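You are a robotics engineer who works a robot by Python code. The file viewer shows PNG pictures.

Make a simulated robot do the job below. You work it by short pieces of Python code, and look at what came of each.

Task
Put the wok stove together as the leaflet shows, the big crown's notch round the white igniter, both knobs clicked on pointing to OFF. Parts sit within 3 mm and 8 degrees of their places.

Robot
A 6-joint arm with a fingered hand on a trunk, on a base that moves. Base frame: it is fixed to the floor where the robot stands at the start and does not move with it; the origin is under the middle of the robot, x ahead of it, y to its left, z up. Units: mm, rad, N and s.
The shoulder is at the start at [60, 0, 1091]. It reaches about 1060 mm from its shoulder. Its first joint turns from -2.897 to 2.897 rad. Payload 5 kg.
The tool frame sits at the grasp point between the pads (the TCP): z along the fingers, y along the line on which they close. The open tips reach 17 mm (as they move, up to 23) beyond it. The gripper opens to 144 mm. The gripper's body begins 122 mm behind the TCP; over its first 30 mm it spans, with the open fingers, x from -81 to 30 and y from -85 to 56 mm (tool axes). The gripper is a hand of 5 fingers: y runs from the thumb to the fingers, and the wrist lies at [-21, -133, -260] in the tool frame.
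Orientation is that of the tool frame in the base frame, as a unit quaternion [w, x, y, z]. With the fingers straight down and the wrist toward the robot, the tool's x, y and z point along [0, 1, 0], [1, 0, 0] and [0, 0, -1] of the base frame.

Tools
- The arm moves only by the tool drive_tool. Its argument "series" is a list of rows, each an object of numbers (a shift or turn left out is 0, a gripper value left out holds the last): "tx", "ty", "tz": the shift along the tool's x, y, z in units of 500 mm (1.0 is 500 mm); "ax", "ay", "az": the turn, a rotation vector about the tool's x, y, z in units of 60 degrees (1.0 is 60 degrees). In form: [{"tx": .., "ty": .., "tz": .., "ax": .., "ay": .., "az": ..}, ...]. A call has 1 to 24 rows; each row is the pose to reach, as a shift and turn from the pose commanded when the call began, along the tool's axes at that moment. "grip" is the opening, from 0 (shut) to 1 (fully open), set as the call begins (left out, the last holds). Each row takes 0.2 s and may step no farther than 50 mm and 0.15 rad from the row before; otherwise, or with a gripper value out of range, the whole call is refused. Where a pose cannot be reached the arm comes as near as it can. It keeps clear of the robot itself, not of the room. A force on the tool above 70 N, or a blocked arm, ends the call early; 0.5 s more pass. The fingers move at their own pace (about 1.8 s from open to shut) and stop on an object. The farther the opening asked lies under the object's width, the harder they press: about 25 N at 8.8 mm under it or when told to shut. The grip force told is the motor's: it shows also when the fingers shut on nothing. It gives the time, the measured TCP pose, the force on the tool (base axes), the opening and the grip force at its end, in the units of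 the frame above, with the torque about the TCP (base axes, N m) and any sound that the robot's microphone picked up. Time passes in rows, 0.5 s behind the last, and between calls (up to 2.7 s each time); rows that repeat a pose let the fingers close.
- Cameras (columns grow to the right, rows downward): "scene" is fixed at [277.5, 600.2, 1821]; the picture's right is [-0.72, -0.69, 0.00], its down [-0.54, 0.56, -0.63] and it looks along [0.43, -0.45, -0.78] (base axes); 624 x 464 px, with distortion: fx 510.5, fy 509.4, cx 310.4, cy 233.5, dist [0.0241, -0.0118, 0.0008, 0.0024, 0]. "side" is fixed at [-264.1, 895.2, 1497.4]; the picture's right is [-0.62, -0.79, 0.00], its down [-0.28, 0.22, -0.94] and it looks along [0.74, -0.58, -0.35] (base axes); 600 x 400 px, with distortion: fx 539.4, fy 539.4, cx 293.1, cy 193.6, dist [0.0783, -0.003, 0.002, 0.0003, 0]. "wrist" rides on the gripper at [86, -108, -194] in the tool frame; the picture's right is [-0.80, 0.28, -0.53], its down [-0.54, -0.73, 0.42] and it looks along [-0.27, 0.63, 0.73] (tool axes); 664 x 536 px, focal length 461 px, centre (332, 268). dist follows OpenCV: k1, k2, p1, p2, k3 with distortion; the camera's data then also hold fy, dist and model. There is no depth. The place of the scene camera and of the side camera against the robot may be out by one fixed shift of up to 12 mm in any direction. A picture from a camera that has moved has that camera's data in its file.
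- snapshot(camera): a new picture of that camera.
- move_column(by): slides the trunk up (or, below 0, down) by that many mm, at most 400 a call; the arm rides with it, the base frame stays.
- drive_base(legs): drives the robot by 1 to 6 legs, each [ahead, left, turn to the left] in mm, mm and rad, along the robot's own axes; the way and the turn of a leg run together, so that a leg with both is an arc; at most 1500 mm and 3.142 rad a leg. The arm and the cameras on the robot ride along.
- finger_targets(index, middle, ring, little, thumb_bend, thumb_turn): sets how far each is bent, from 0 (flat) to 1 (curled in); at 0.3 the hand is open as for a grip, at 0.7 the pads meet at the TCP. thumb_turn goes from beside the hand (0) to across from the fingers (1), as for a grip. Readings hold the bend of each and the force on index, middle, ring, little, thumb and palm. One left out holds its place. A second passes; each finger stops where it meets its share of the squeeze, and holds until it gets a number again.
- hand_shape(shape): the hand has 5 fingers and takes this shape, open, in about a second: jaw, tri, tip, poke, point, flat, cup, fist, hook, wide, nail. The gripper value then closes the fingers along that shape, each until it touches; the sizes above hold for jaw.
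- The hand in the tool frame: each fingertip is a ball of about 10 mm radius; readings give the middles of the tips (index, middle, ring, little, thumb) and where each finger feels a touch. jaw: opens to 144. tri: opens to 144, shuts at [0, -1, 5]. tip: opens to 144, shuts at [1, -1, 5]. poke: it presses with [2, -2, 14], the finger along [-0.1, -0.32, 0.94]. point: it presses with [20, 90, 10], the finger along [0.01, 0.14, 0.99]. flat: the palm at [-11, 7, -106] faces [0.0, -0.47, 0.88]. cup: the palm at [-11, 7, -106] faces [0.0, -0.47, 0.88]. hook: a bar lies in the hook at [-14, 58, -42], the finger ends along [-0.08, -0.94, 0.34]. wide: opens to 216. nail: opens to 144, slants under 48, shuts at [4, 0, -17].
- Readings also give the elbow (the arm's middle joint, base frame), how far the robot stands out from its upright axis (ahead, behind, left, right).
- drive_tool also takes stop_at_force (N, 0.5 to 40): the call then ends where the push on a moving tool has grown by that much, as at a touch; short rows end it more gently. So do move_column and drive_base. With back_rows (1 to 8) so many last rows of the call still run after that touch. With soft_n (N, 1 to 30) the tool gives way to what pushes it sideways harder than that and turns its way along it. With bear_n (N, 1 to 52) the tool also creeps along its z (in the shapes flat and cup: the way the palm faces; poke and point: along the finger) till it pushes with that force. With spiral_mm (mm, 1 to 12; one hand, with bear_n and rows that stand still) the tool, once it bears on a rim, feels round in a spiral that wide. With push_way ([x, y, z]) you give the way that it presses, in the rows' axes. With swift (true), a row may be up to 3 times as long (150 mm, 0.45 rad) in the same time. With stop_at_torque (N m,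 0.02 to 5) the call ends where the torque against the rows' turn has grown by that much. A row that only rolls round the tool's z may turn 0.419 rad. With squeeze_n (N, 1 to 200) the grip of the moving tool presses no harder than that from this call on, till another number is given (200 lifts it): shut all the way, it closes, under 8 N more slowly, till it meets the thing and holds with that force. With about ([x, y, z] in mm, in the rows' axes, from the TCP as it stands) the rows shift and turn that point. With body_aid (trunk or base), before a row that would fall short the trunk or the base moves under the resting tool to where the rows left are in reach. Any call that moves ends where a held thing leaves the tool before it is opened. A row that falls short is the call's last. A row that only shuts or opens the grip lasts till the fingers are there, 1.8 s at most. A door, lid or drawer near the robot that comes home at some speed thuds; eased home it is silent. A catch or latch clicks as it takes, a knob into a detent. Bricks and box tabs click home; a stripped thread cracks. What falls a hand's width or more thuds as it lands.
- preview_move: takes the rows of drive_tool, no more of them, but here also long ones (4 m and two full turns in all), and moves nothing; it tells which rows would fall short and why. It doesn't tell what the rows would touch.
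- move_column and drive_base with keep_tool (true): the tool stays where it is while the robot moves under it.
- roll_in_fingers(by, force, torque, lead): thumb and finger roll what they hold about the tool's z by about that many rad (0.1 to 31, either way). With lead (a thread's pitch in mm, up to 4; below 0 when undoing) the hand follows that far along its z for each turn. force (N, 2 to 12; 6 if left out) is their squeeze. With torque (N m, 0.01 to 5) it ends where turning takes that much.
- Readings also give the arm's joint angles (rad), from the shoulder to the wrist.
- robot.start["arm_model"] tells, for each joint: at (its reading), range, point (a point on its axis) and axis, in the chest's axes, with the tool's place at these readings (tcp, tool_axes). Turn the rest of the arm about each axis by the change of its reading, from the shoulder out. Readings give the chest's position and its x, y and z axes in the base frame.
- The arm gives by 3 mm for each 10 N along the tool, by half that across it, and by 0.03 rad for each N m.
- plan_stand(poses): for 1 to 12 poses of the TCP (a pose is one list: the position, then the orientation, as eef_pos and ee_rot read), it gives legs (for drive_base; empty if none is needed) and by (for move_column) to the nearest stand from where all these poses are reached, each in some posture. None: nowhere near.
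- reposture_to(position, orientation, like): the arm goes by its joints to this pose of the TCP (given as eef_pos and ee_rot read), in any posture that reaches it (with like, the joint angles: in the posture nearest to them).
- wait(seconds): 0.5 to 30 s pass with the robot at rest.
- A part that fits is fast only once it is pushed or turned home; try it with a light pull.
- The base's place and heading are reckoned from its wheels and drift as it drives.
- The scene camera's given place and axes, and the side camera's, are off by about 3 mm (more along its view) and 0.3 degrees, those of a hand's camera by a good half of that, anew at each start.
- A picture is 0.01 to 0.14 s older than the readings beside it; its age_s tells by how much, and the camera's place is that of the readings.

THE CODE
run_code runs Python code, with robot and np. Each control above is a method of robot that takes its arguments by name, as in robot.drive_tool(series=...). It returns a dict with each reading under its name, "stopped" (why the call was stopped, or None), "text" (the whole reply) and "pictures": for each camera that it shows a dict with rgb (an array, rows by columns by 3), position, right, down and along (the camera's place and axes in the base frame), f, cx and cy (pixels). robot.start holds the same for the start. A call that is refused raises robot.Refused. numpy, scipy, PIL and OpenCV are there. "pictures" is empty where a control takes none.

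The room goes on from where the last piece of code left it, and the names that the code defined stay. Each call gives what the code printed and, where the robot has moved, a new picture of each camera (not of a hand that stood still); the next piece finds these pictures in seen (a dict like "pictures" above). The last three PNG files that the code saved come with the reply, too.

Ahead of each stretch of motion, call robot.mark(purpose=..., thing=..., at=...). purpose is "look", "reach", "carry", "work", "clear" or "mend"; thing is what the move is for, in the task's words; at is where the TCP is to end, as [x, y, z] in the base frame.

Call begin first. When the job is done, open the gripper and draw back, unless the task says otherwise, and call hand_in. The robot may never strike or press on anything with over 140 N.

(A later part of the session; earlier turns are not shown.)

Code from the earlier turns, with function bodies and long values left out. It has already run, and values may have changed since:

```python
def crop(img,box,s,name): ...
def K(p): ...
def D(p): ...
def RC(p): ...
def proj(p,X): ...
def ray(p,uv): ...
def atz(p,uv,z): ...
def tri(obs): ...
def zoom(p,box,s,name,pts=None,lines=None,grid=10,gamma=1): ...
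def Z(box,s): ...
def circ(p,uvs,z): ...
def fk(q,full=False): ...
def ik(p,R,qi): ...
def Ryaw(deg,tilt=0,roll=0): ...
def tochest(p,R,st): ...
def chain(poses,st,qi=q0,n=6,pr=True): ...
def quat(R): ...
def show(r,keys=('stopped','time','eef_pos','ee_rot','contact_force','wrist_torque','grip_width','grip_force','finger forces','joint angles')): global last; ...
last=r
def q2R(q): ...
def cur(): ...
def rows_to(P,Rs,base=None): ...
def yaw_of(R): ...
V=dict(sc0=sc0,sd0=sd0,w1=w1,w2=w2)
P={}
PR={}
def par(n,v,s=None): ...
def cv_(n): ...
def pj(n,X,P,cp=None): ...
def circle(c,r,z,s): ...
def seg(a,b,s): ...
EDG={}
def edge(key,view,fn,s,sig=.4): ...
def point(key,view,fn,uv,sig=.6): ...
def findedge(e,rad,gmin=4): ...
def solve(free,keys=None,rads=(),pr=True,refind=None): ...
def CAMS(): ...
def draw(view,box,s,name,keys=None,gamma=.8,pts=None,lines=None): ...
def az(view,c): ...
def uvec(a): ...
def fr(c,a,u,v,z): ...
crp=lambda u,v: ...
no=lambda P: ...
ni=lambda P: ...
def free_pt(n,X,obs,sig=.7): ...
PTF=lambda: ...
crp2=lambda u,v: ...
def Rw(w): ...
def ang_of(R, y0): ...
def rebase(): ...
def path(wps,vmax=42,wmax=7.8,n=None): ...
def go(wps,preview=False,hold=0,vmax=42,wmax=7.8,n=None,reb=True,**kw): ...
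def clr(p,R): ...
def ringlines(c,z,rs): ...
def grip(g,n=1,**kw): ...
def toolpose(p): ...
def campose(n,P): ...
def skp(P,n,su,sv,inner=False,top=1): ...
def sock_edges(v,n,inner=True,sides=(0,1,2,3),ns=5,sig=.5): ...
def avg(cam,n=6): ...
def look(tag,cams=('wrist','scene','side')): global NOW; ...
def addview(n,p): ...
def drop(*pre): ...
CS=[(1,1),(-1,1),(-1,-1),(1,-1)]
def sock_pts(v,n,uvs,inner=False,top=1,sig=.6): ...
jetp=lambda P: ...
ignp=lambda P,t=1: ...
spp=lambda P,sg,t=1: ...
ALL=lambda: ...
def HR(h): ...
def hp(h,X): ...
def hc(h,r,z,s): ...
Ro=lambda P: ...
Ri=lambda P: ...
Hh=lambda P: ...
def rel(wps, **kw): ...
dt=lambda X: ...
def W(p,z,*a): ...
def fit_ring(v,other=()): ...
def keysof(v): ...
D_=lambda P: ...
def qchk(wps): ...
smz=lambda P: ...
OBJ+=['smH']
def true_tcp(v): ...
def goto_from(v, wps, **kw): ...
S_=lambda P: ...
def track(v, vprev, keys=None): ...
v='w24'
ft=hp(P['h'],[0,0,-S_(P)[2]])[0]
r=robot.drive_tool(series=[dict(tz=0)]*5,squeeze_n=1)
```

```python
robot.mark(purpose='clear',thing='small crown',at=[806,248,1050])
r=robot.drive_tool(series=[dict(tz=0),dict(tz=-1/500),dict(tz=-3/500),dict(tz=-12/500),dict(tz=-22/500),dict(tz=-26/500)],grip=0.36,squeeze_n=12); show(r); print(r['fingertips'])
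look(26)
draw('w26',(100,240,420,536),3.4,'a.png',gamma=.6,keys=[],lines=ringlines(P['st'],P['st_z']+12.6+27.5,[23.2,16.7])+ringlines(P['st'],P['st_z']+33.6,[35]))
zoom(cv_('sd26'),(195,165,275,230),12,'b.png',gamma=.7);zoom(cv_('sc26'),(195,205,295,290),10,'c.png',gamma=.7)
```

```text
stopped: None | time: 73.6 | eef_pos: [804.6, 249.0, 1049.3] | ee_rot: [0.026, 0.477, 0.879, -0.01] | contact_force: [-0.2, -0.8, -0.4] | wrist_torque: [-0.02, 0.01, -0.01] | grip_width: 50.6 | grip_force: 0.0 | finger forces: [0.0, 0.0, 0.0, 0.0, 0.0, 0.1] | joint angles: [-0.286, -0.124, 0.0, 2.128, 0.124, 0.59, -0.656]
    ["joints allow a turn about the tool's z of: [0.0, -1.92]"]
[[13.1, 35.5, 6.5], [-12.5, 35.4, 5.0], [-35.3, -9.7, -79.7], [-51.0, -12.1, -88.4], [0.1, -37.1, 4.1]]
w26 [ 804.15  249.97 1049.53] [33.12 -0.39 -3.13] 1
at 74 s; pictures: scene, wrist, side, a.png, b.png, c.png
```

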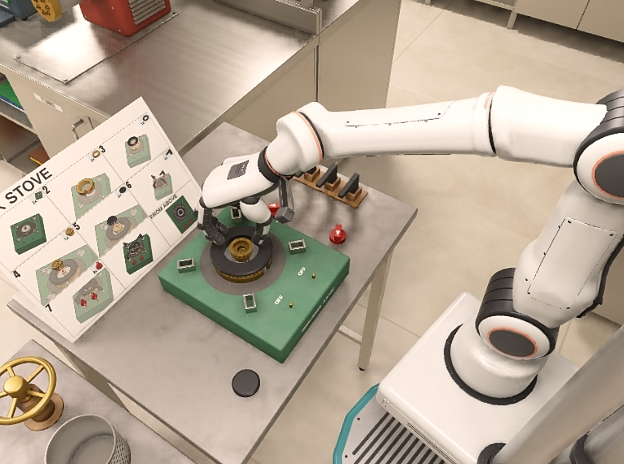

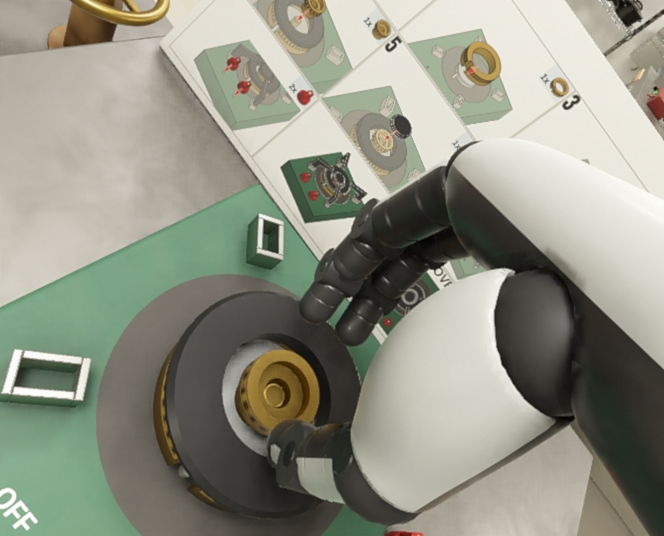

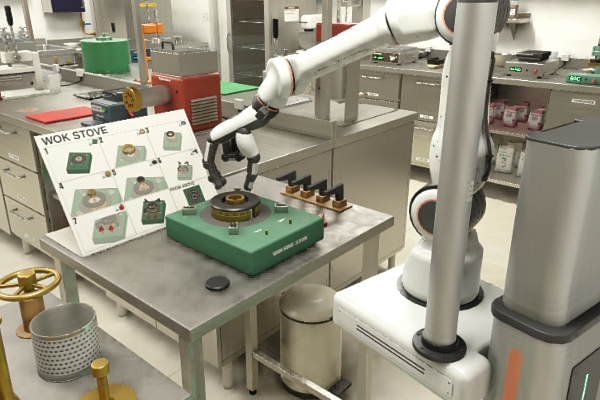

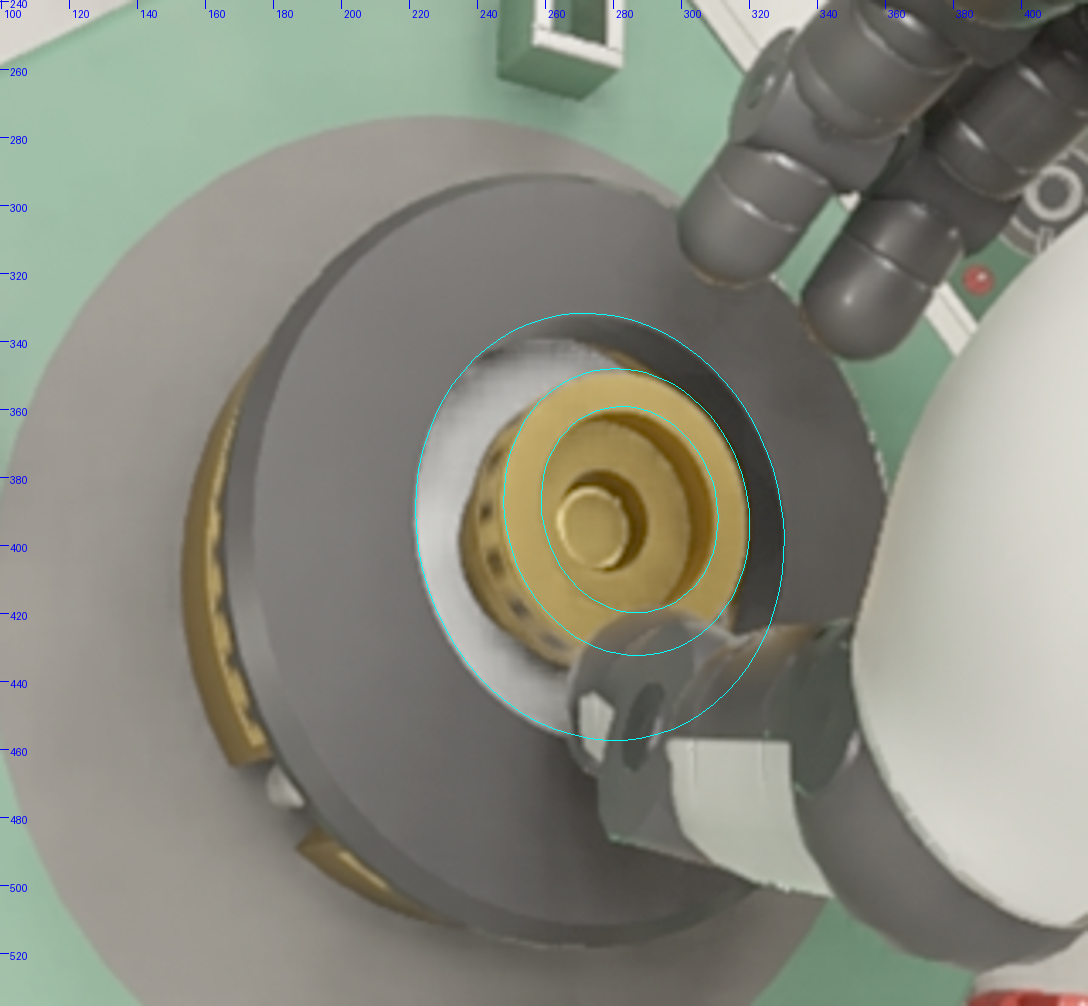

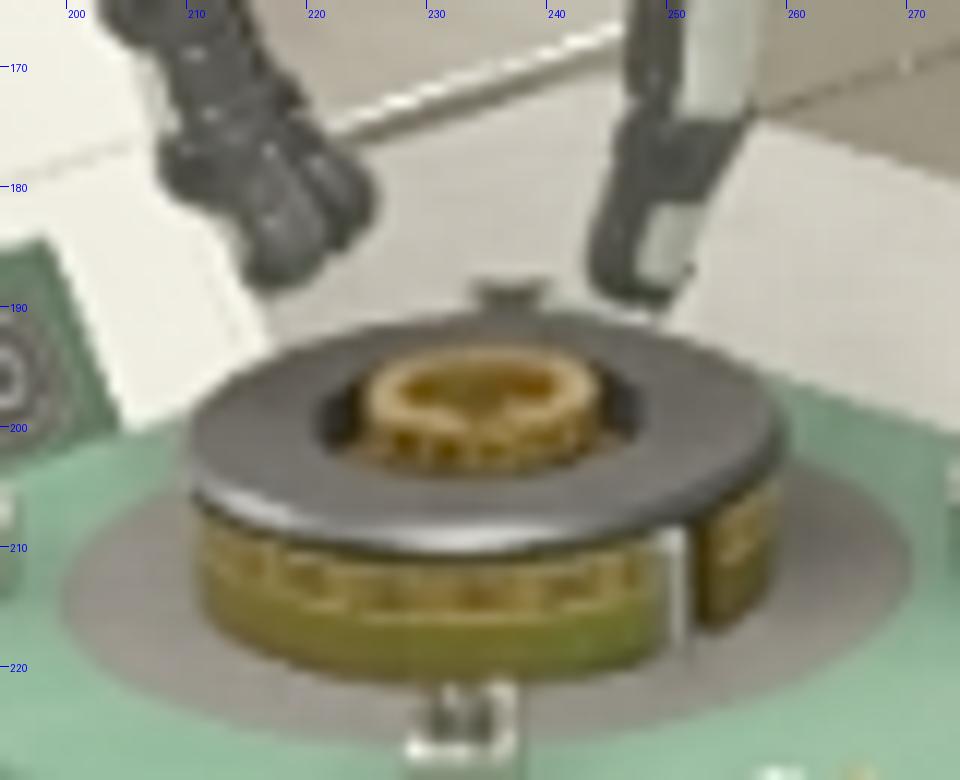

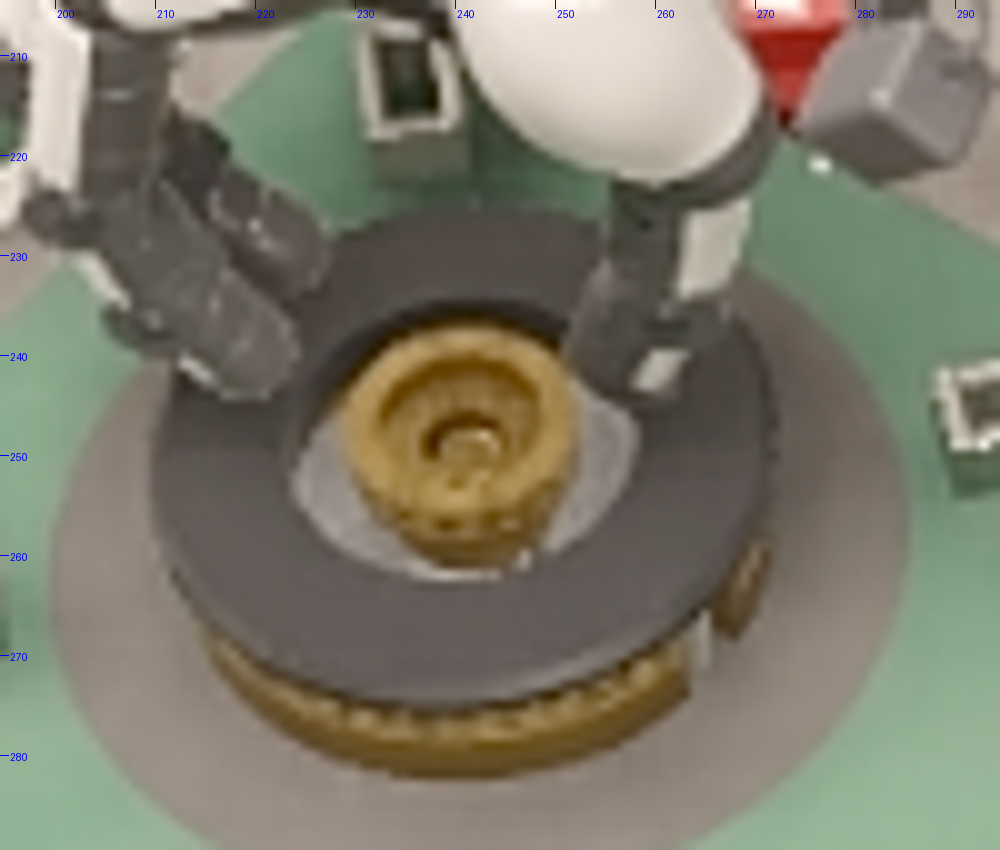

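```python
drop('h_')
c=np.r_[P['cp'],0]
wps=[(790,262,1062,-30),(700,350,1045,-115),W(c,1000,-143),W(c,955,-145)]
Q=go(wps+[W(c,895,-145)],preview=True); qchk(wps)
robot.mark(purpose='reach',thing='small cap',at=[*c[:2],905])
r=robot.hand_shape(shape='nail'); show(r); print(r['fingertips'])
r=go(wps,wmax=8.3,grip=58/144); print(r['fingertips'],r['bend'])
look(27)
draw('w27',(140,200,460,536),3,'a.png',lines=ringlines(P['cp'],P['tz']+8,[26.4]),gamma=.7)
zoom(cv_('sd27'),(175,215,265,300),11,'b.png',gamma=.7)
```

```text
27 rows; every row is in reach
fingertips at the last pose, as now bent (base frame): [[608.0, 378.0, 888.0], [593.0, 398.0, 889.0], [618.0, 443.0, 973.0], [610.0, 458.0, 982.0], [660.0, 430.0, 890.0]]
max step 0.31 min q5 0.57 max err 0.0 end [-0.83  0.54  0.    1.53 -0.59  2.12  2.61]
stopped: None | time: 74.5 | eef_pos: [804.7, 248.9, 1049.3] | ee_rot: [0.026, 0.477, 0.878, -0.011] | contact_force: [-0.9, 0.3, -0.4] | wrist_torque: [-0.03, -0.01, -0.01] | grip_width: 134.1 | grip_force: 0.0 | finger forces: [0.0, 0.1, 0.1, 0.1, 0.0, 0.0] | joint angles: [-0.286, -0.124, 0.0, 2.128, 0.124, 0.59, -0.656]
[[0.7, 79.8, 4.1], [-13.0, -5.7, -63.2], [-35.3, -9.7, -79.7], [-51.0, -12.1, -88.4], [0.1, -81.8, 3.4]]
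stopped: None | time: 80.0 | eef_pos: [630.4, 408.2, 953.7] | ee_rot: [-0.001, 0.887, -0.462, 0.0] | contact_force: [-0.1, 0.6, -0.2] | wrist_torque: [-0.02, -0.02, 0.01] | grip_width: 58.2 | grip_force: 0.1 | finger forces: [0.0, 0.0, 0.0, 0.0, 0.0, 0.0] | joint angles: [-0.833, 0.538, 0.0, 1.525, -0.59, 2.114, 2.613]
    ["joints allow a turn about the tool's z of: [0.349, -3.142]"]
   err [ 1.7   0.17 -1.3 ] [ 0.1  -0.05 -0.03]
[[0.2, 38.9, -6.9], [-12.7, -5.1, -67.3], [-35.3, -9.7, -79.7], [-51.0, -12.1, -88.4], [0.0, -39.8, -7.6]] [0.59, 0.93, 0.95, 0.96, 0.48, 1.0]
w27 [632.7  410.24 954.46] [-145.      0.06    0.02] 1
at 80 s; pictures: scene, wrist, side, a.png, b.png
```

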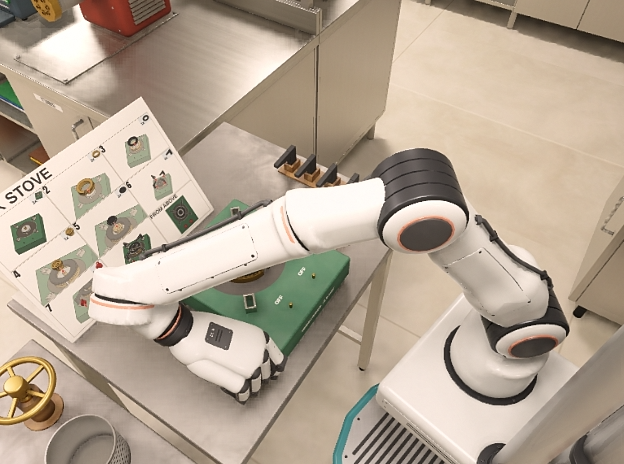

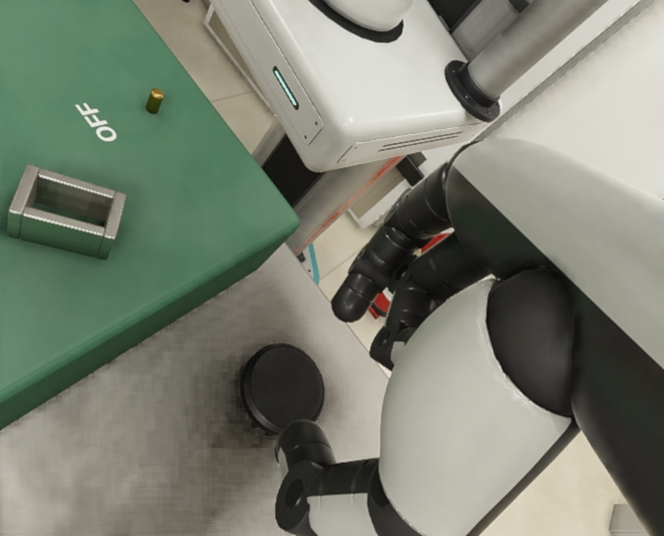

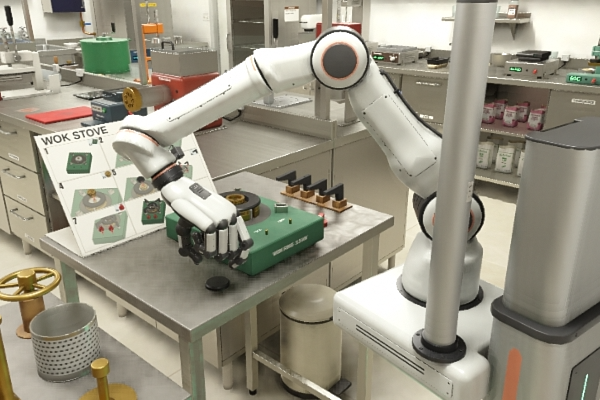

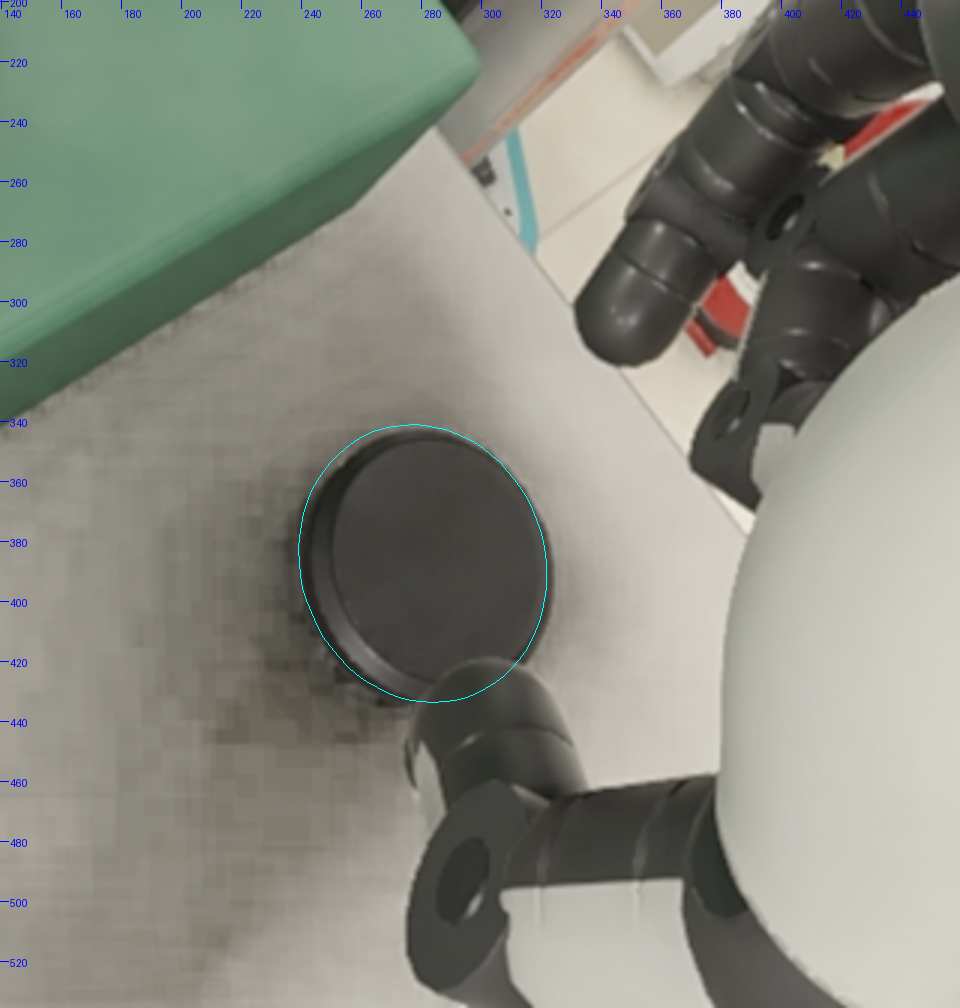

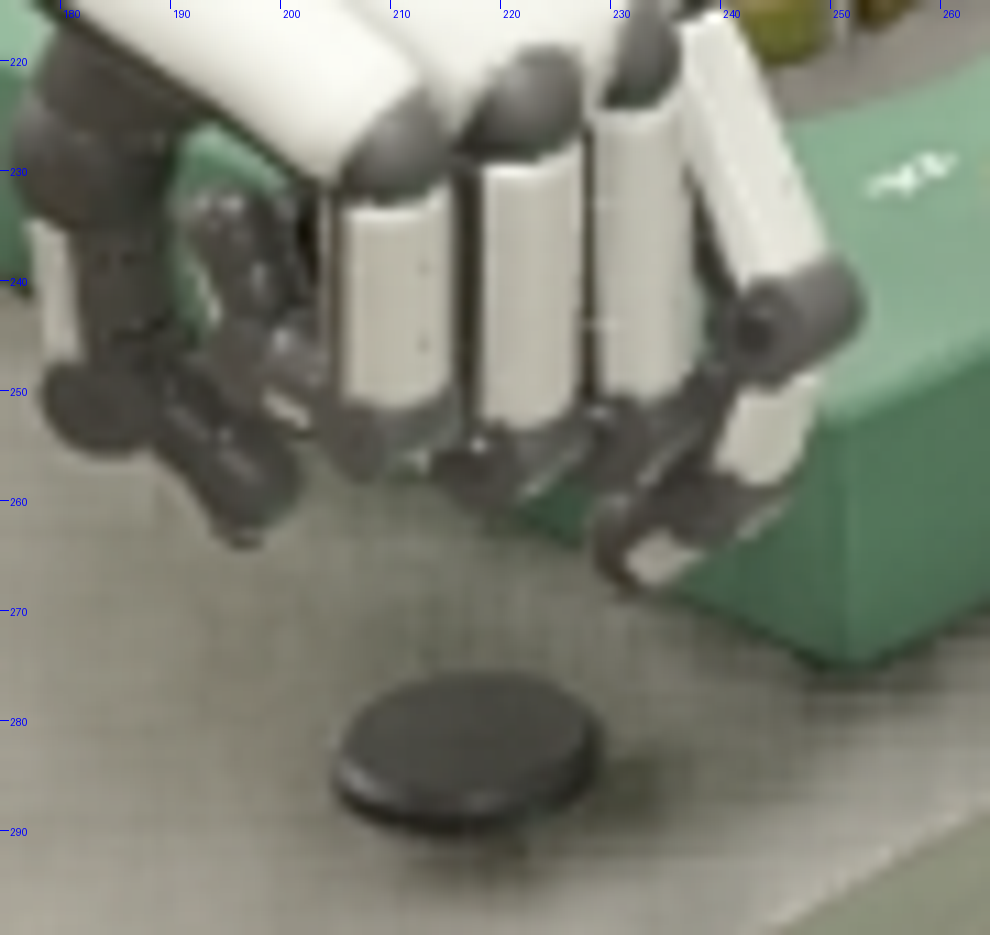

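```python
v='w27'
zoom(cv_(v),(0,60,200,280),5,'a.png',gamma=.7,grid=20,pts=[skp(P,'FL',*c) for c in CS]+[spp(P,1),spp(P,1,0)])
edge('cp_out'+v,v,lambda P,s:circle(P['cp'],P['cpD'][0],P['tz']+P['cpD'][2]+1.5,s),np.arange(90,380,10))
solve([v+'_t',v+'_r'],keys=keysof(v),rads=(3,1.5),pr=False); print(true_tcp(v),last['eef_pos'])
def dt2b(d,t): return fr(P['st'],P['st_a'][0],d,t,0)
sa=P['st_a'][0]; st=P['st']
d0,t0=dt(P['cp'])[0]; print(d0,t0)
pts=[(d0,t0,25.)]; s=0
while pts[-1][1]<301:
    s+=.5; h=min(70,25+45*max(0,s-6)/55); pts.append((pts[-1][0]+.5*np.cos(np.radians(h)),pts[-1][1]+.5*np.sin(np.radians(h)),h))
pts=np.array(pts); print(pts[-1],s)
def push_wp(i,z,tilt,back=5.8):
    d,t,h=pts[i]; return W(dt2b(d,t)+uvec(sa+h)*back,z,sa+h-180,tilt,-2)
n_=len(pts)
start=push_wp(0,919.6,1.5,1.5)
PW=[push_wp(i,919.6,1.5) for i in(12,50,90,125,n_-40,n_-12)]+[push_wp(n_-1,915,-3.5)]
print(np.array([start]+PW))
Q=go([start]+PW+[(*PW[-1][:2],1000,*PW[-1][3:]),(790,260,1050,-145,0,-2),(806,248,1022,-145,0,-2)],preview=True)
```

```text
[631.27 408.73 951.62] [630.4, 408.2, 953.7]
-145.67884164051074 189.1986360014378
[-78.69 301.39  70.  ] 135.5
[[ 629.92  408.9   919.6  -144.56    1.5    -2.  ]
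 [ 638.31  414.87  919.6  -144.56    1.5    -2.  ]
 [ 650.99  429.03  919.6  -129.01    1.5    -2.  ]
 [ 659.73  447.03  919.6  -112.65    1.5    -2.  ]
 [ 663.08  464.23  919.6   -99.56    1.5    -2.  ]
 [ 671.97  516.99  919.6   -99.56    1.5    -2.  ]
 [ 674.29  530.79  919.6   -99.56    1.5    -2.  ]
 [ 675.21  536.22  915.    -99.56   -3.5    -2.  ]]
22 rows; would fall short: row 13 (row 13: joint 5 at its end (1 is at the shoulder); short by 24.0 mm and 0.035 rad; another posture of the arm reaches the last pose; with body_aid the robot looks for a place from which the rows are in reach)
fingertips at the last pose, as now bent (base frame): [[774.0, 226.0, 1030.0], [803.0, 261.0, 1090.0], [795.0, 281.0, 1103.0], [788.0, 295.0, 1112.0], [838.0, 272.0, 1031.0]]
at 80 s; pictures: scene, wrist, side, a.png
```

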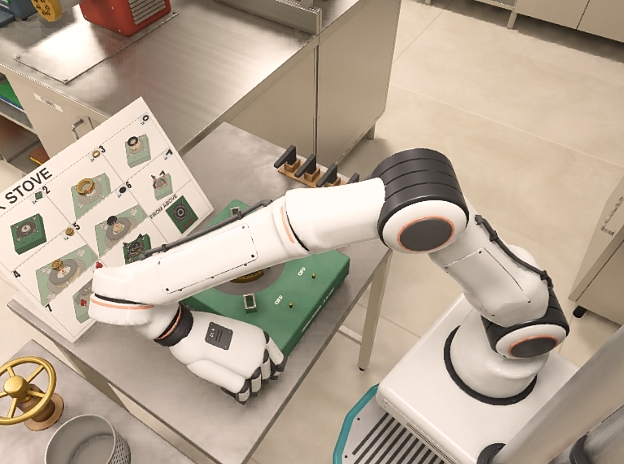

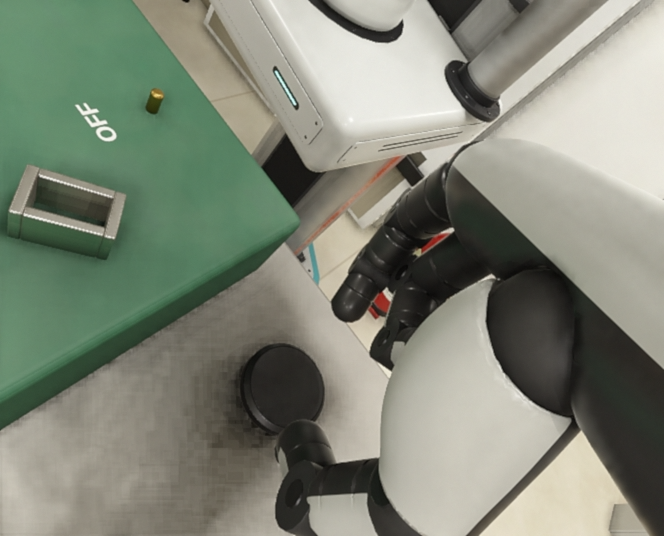

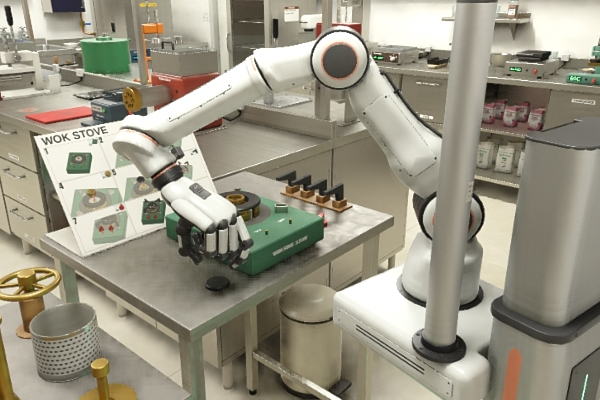

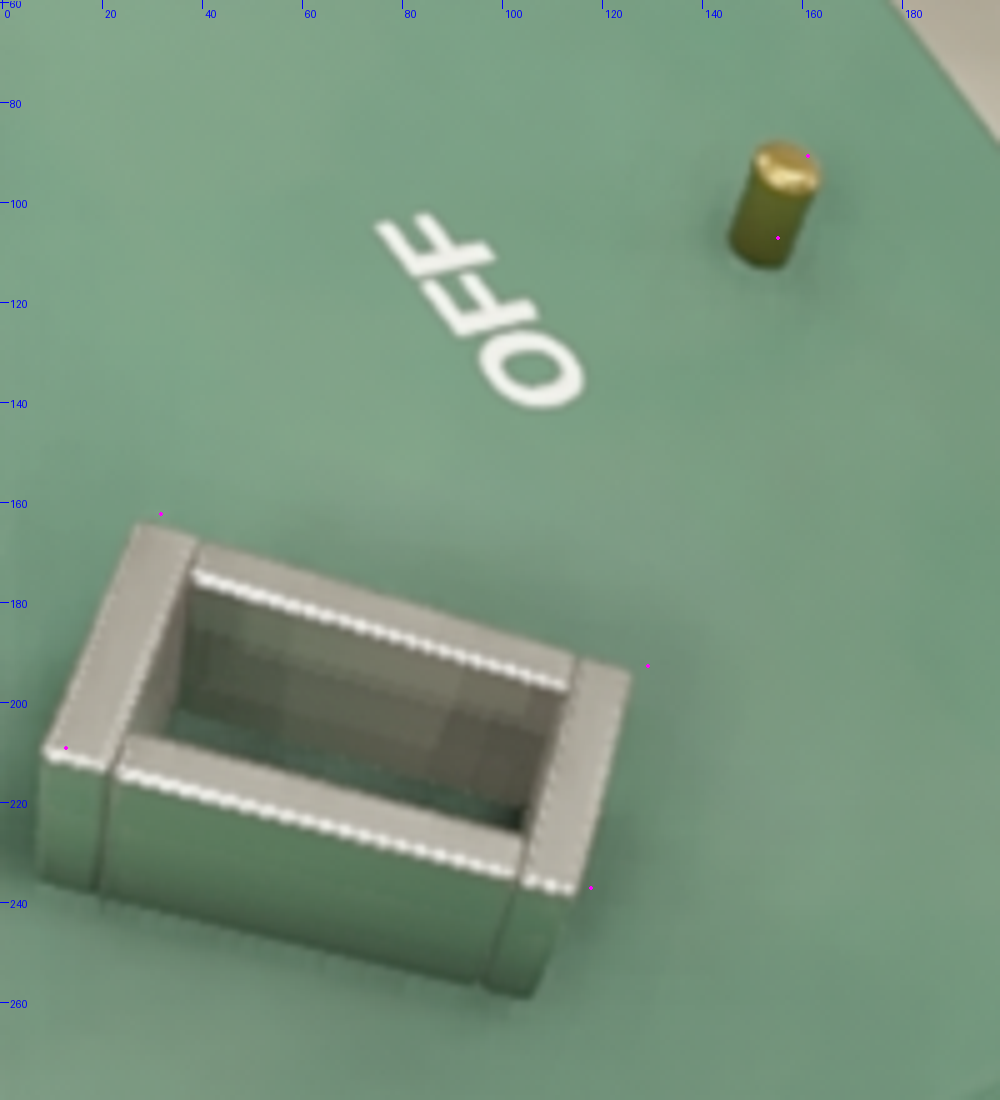

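```python
a5=Z((0,60),5); v='w27'
sock_pts(v,'FL',[a5(136,521),a5(634,675),a5(576,895),a5(41,755)])
sock_pts(v,'FL',[a5(193,585),a5(568,692),a5(523,832),a5(126,735)],True)
sock_pts(v,'FL',[a5(37,882),a5(533,1000)],top=0,sig=1)
point('st_spL'+v,v,lambda P:spp(P,1),a5(788,167),.6); point('st_spLb'+v,v,lambda P:spp(P,1,0),a5(759,246),1.)
solve([v+'_t',v+'_r'],keys=keysof(v),rads=(1.5,))
solve(ALL()+OBJ,pr=False); print({k:P[k] for k in['st','st_z','st_a','cp','cpD','spn',v+'_t','wrist_t','sk','ski','tz']},true_tcp(v))
e=PW[-1]
CAR=[(e[0]+2,e[1]-25,935,-100,-3.5,-2),(700,440,1010,-110,-3,-2),(770,300,1050,-135,0,-2),(806,248,1045,-140,0,-2),(806,248,1022,-140,0,-2)]
Q=go([start]+PW+CAR,preview=True); qchk([start]+PW); qchk([start]+PW+CAR)
```

```text
{'sk_FL(-1, 1)11w27': 1.36, 'sk_FL(1, -1)11w27': 1.65, 'st_spLw27': 2.55, 'st_spLbw27': 1.9}
{'st': array([806.89, 248.6 ]), 'st_z': array([970.49]), 'st_a': array([10.44]), 'cp': array([629.  , 408.48]), 'cpD': array([26.47, 13.18,  6.83]), 'spn': array([-145.33,   40.26,   10.47]), 'w27_t': array([-0.77, -0.59, -1.81]), 'wrist_t': array([ 1.2 , -1.64,  4.49]), 'sk': array([112.78,  16.11,  10.03,  17.56]), 'ski': array([12.15,  6.65]), 'tz': array([900.45])} [631.93 409.65 952.65]
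21 rows; every row is in reach
fingertips at the last pose, as now bent (base frame): [[776.0, 224.0, 1030.0], [802.0, 260.0, 1090.0], [792.0, 280.0, 1103.0], [784.0, 293.0, 1112.0], [836.0, 275.0, 1031.0]]
max step 0.2 min q5 2.01 max err 0.0 end [-1.05  0.99  0.    0.88 -1.23  2.53  1.76]
max step 0.23 min q5 2.01 max err 0.0 end [-0.46  0.61  0.    1.24 -1.1   2.49  1.91]
at 80 s; pictures: scene, wrist, side
```

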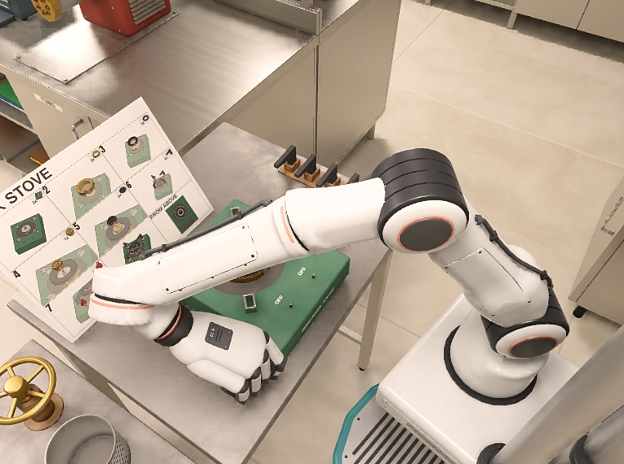

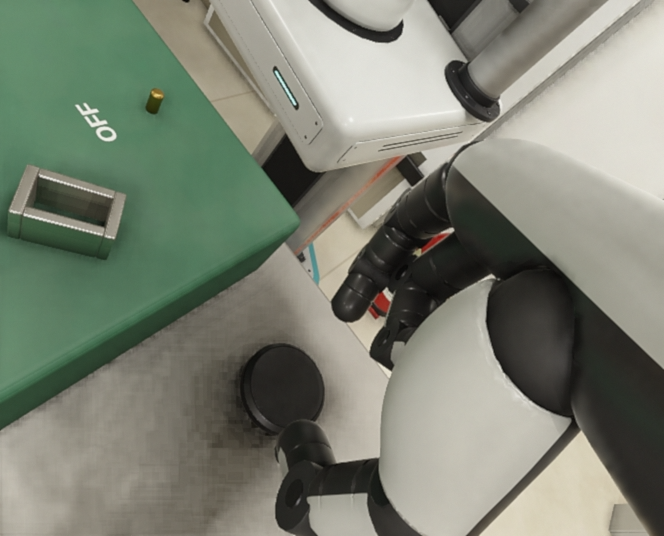

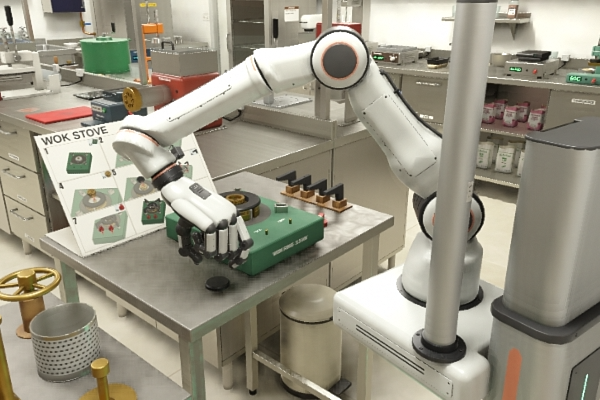

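```python
r=robot.hand_shape(shape='tri'); show(r)
dcp=np.r_[P['cp']-dt2b(d0,t0)[:2],0]
s0=np.array(start); s0[:2]=P['cp']+uvec(35.4)[:2]*1.0
r=goto_from('w27',[(*s0[:2],940,*s0[3:]),(*s0[:2],926,*s0[3:])],vmax=6,grip=0.40); print(r['fingertips'])
r=rel([(0,0,-11)],vmax=1.6,stop_at_force=2); print(r['fingertips'])
look(28)
draw('w28',(180,220,440,500),3.6,'a.png',lines=ringlines(P['cp'],P['tz']+8,[26.4]),gamma=.6)
```

```text
stopped: None | time: 80.9 | eef_pos: [630.5, 408.2, 953.7] | ee_rot: [-0.001, 0.888, -0.461, -0.001] | contact_force: [0.2, 1.5, 0.5] | wrist_torque: [0.01, -0.02, -0.05] | grip_width: 137.2 | grip_force: 0.1 | finger forces: [0.1, 0.0, 0.1, 0.0, 0.0, 0.1] | joint angles: [-0.833, 0.538, 0.0, 1.525, -0.59, 2.112, 2.611]
stopped: None | time: 82.9 | eef_pos: [628.2, 408.4, 928.2] | ee_rot: [-0.017, 0.887, -0.461, -0.008] | contact_force: [-1.1, -0.3, -0.2] | wrist_torque: [0.0, 0.0, 0.01] | grip_width: 59.2 | grip_force: 0.6 | finger forces: [0.0, 0.1, 0.0, 0.1, 0.1, 0.1] | joint angles: [-0.826, 0.541, 0.0, 1.583, -0.51, 1.991, 2.649]
    ["joints allow a turn about the tool's z of: [0.349, -3.142]"]
   err [-0.19  0.79  1.15] [-0.35 -0.01 -0.34]
[[12.1, 37.7, 6.1], [-13.3, 38.3, 5.1], [-35.3, -9.7, -79.7], [-51.0, -12.1, -88.4], [-0.3, -41.7, 4.4]]
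stopped: stopped in row 9: the force on the tool changed by as much as was asked; the commanded pose now lies on the row's line, as far along as the tool got | time: 85.1 | eef_pos: [628.7, 407.9, 919.3] | ee_rot: [-0.017, 0.887, -0.461, -0.008] | contact_force: [-0.3, -0.1, 1.1] | wrist_torque: [0.01, 0.05, -0.03] | grip_width: 57.8 | grip_force: 0.0 | finger forces: [0.8, 0.1, 0.0, 0.0, 0.0, 0.0] | joint angles: [-0.826, 0.553, 0.0, 1.587, -0.496, 1.967, 2.66]
    ['touch: [[18.6, 39.9, 17.4], -, -, -, -]', "joints allow a turn about the tool's z of: [0.349, -3.142]", "stopped in row 9: the force on the tool changed by as much as was asked; the commanded pose now lies on the row's line, as far along as the tool got"]
[[13.0, 38.8, 5.9], [-12.9, 39.3, 5.1], [-34.4, -9.6, -77.6], [-50.6, -11.7, -87.2], [-0.7, -40.6, 3.6]]
w28 [629.82 409.19 918.68] [-144.8     1.19   -1.66] 1
at 85 s; pictures: scene, wrist, side, a.png
```

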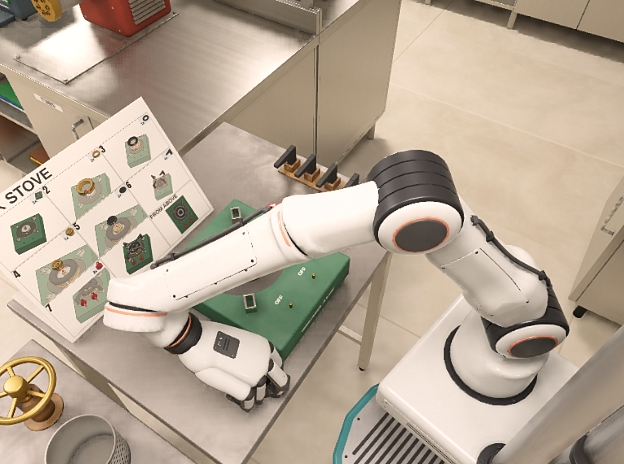

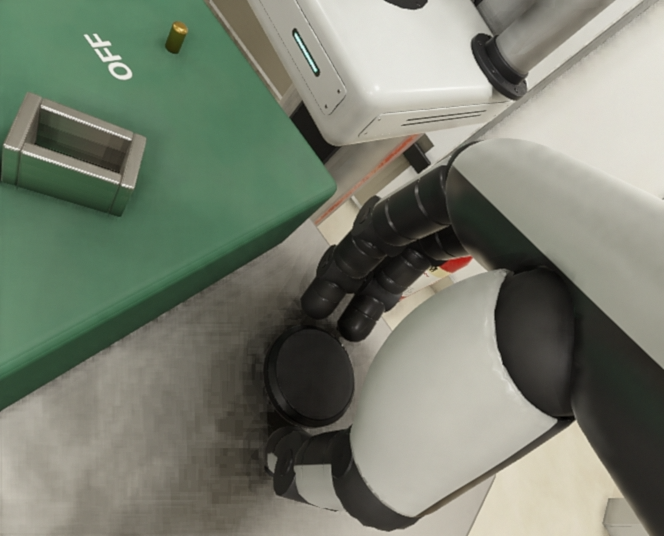

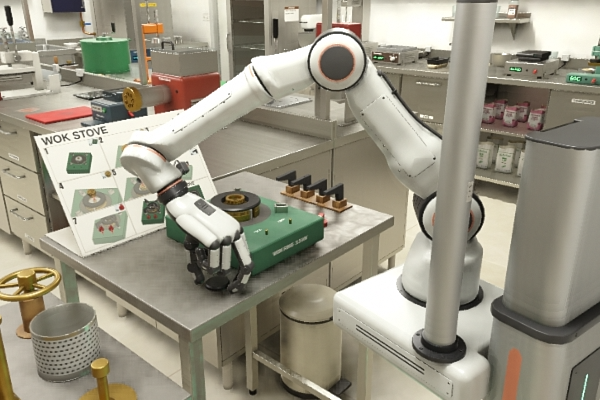

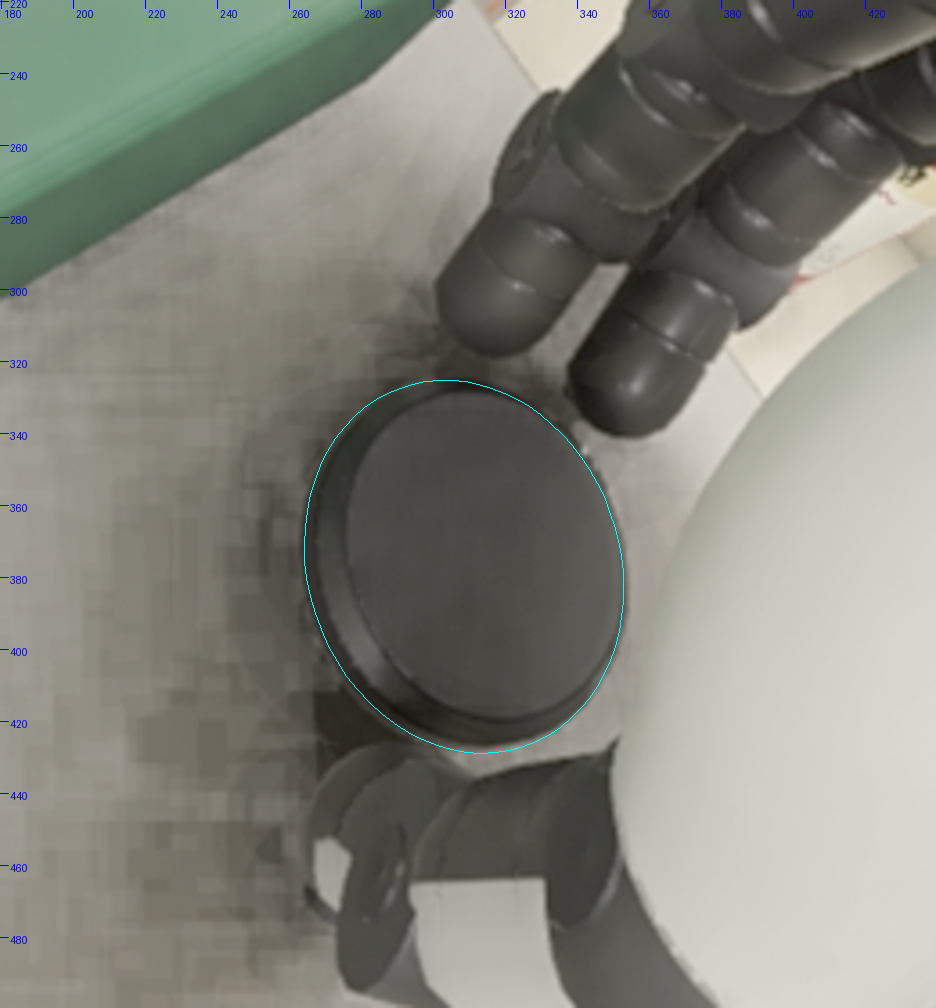

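```python
robot.mark(purpose='carry',thing='small cap',at=[675,536,915])
PW2=[(w[0]-.5,w[1]-.5,919.5,w[3],1.2,.5) for w in PW[:-1]]+[(PW[-1][0]-.5,PW[-1][1]-.5,915.6,PW[-1][3],-3.5,.5)]
r=go(PW2,vmax=8,wmax=6.5); print(r['fingertips'])
look(29)
cend=dt2b(*pts[-1][:2])
draw('w29',(140,220,440,536),3.3,'a.png',lines=ringlines(cend,P['tz']+8,[26.4])+[np.array([dt2b(d,320.5)+[0,0,900.5] for d in(-140,-80,0)])],gamma=.6)
zoom(cv_('sd29'),(100,245,190,325),11,'b.png',gamma=.7)
```

```text
stopped: None | time: 89.5 | eef_pos: [673.1, 536.2, 915.6] | ee_rot: [0.029, 0.996, -0.082, 0.001] | contact_force: [1.1, 0.3, -0.4] | wrist_torque: [-0.01, 0.0, 0.02] | grip_width: 58.4 | grip_force: 0.1 | finger forces: [0.2, 0.1, 0.0, 0.0, 0.0, 0.0] | joint angles: [-1.063, 0.956, 0.0, 0.937, -1.189, 2.456, 1.847]
    ["joints allow a turn about the tool's z of: [1.222, -2.443]"]
   err [-1.61  0.48  0.  ] [0.21 0.08 0.16]
[[12.4, 39.1, 6.0], [-12.9, 39.3, 5.1], [-34.4, -9.6, -77.6], [-50.6, -11.7, -87.2], [-0.7, -40.6, 3.6]]
w29 [674.76 537.48 915.75] [-99.35  -3.32   0.42] 1
at 89 s; pictures: scene, wrist, side, a.png, b.png
```

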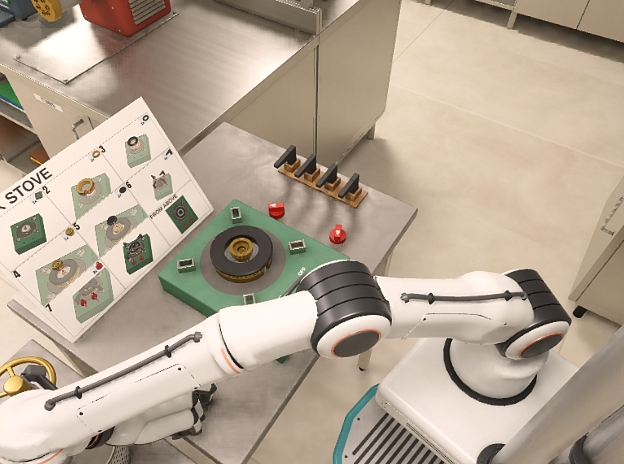

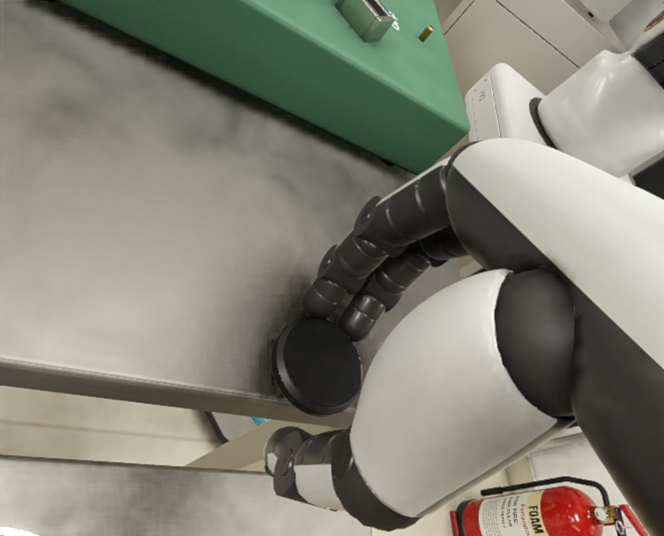

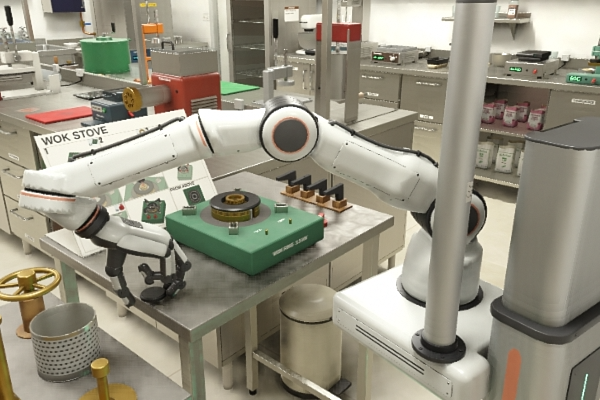

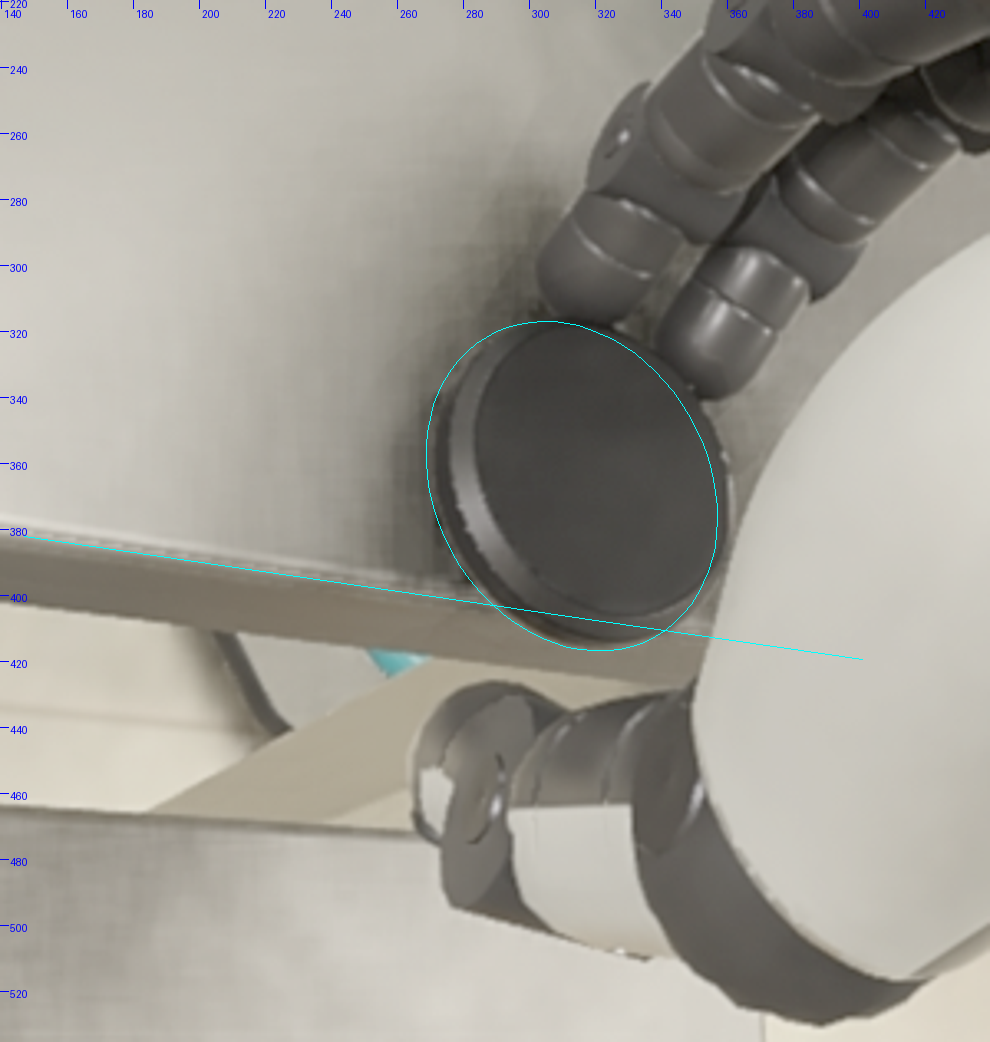

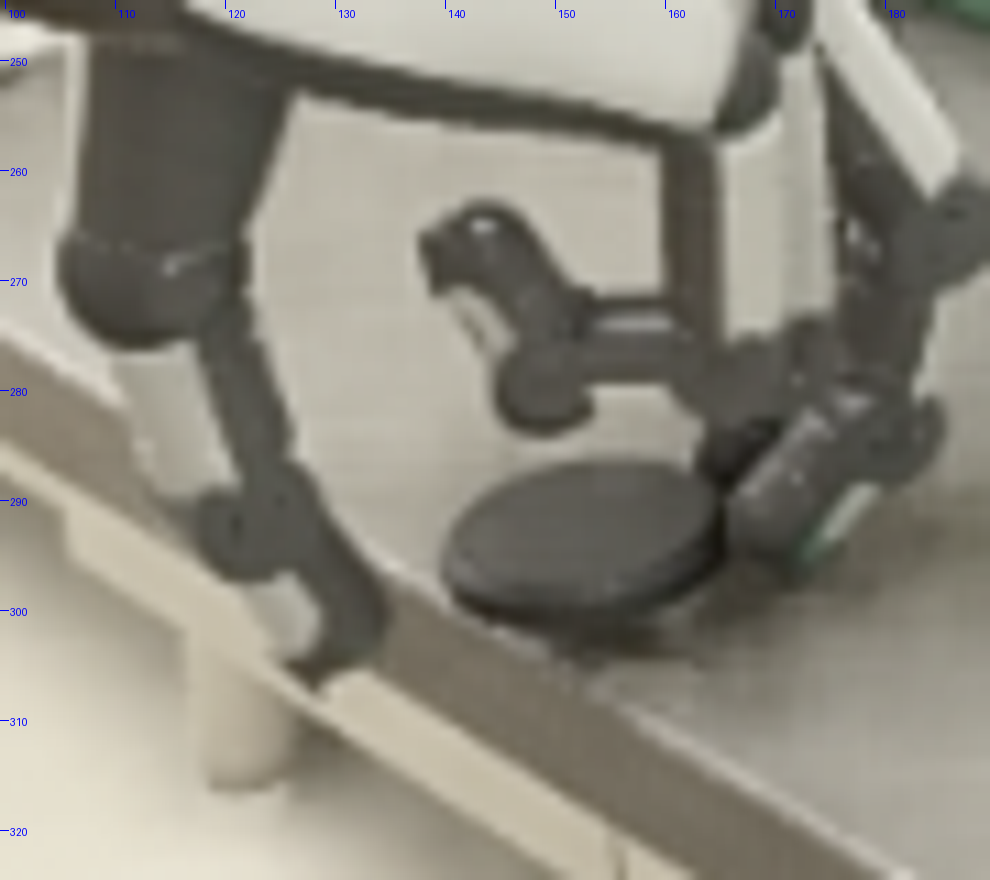

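```python
r=robot.drive_tool(series=[dict(tz=.8/500)]*8,grip=0,squeeze_n=7); show(r); print(r['fingertips'])
ff=r['finger forces']
if ff[4]>3.5 and ff[0]+ff[1]>3.5:
    r=rel([(0,0,8),(-1,-8,18)],vmax=4); print(r['fingertips'])
look(30)
draw('w30',(220,260,420,500),4.4,'a.png',gamma=.6)
zoom(cv_('sd30'),(100,245,190,325),11,'b.png',gamma=.7)
```

```text
stopped: None | time: 91.8 | eef_pos: [672.9, 536.2, 915.4] | ee_rot: [0.029, 0.996, -0.082, 0.001] | contact_force: [-0.5, -0.5, 1.6] | wrist_torque: [-0.05, 0.02, 0.01] | grip_width: 45.8 | grip_force: 6.7 | finger forces: [4.2, 4.2, 0.0, 0.0, 5.7, 0.0] | joint angles: [-1.063, 0.958, 0.0, 0.937, -1.189, 2.456, 1.848]
    ['mean force: [-0.15, -0.74, 2.34]', 'touch: [[10.7, 26.9, 7.8], [-12.3, 26.4, 8.8], -, -, [0.7, -24.3, 4.9]]', "joints allow a turn about the tool's z of: [1.222, -2.443]"]
[[11.7, 32.2, 4.7], [-11.7, 32.9, 4.2], [-36.7, -7.6, -92.4], [-52.8, -7.8, -99.8], [0.2, -33.2, 3.8]]
stopped: None | time: 93.5 | eef_pos: [670.9, 529.4, 932.7] | ee_rot: [0.026, 0.996, -0.082, 0.002] | contact_force: [0.2, -1.1, -1.3] | wrist_torque: [0.01, -0.01, 0.01] | grip_width: 45.5 | grip_force: 6.8 | finger forces: [3.1, 2.6, 0.0, 0.1, 5.7, 0.0] | joint angles: [-1.059, 0.909, 0.0, 0.977, -1.196, 2.461, 1.838]
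    ['touch: [[8.8, 25.2, 3.8], [-8.4, 25.1, 5.4], -, -, [0.8, -25.3, 5.0]]', "joints allow a turn about the tool's z of: [1.222, -2.443]"]
   err [-1.   1.2 -0.7] [ 0.33 -0.14  0.  ]
[[11.7, 32.2, 4.7], [-11.7, 32.9, 4.2], [-35.5, -5.6, -92.5], [-52.8, -7.8, -99.8], [0.4, -34.6, 4.4]]
w30 [672.95 529.42 933.16] [-99.41  -3.18   0.43] 1
at 94 s; pictures: scene, wrist, side, a.png, b.png
```

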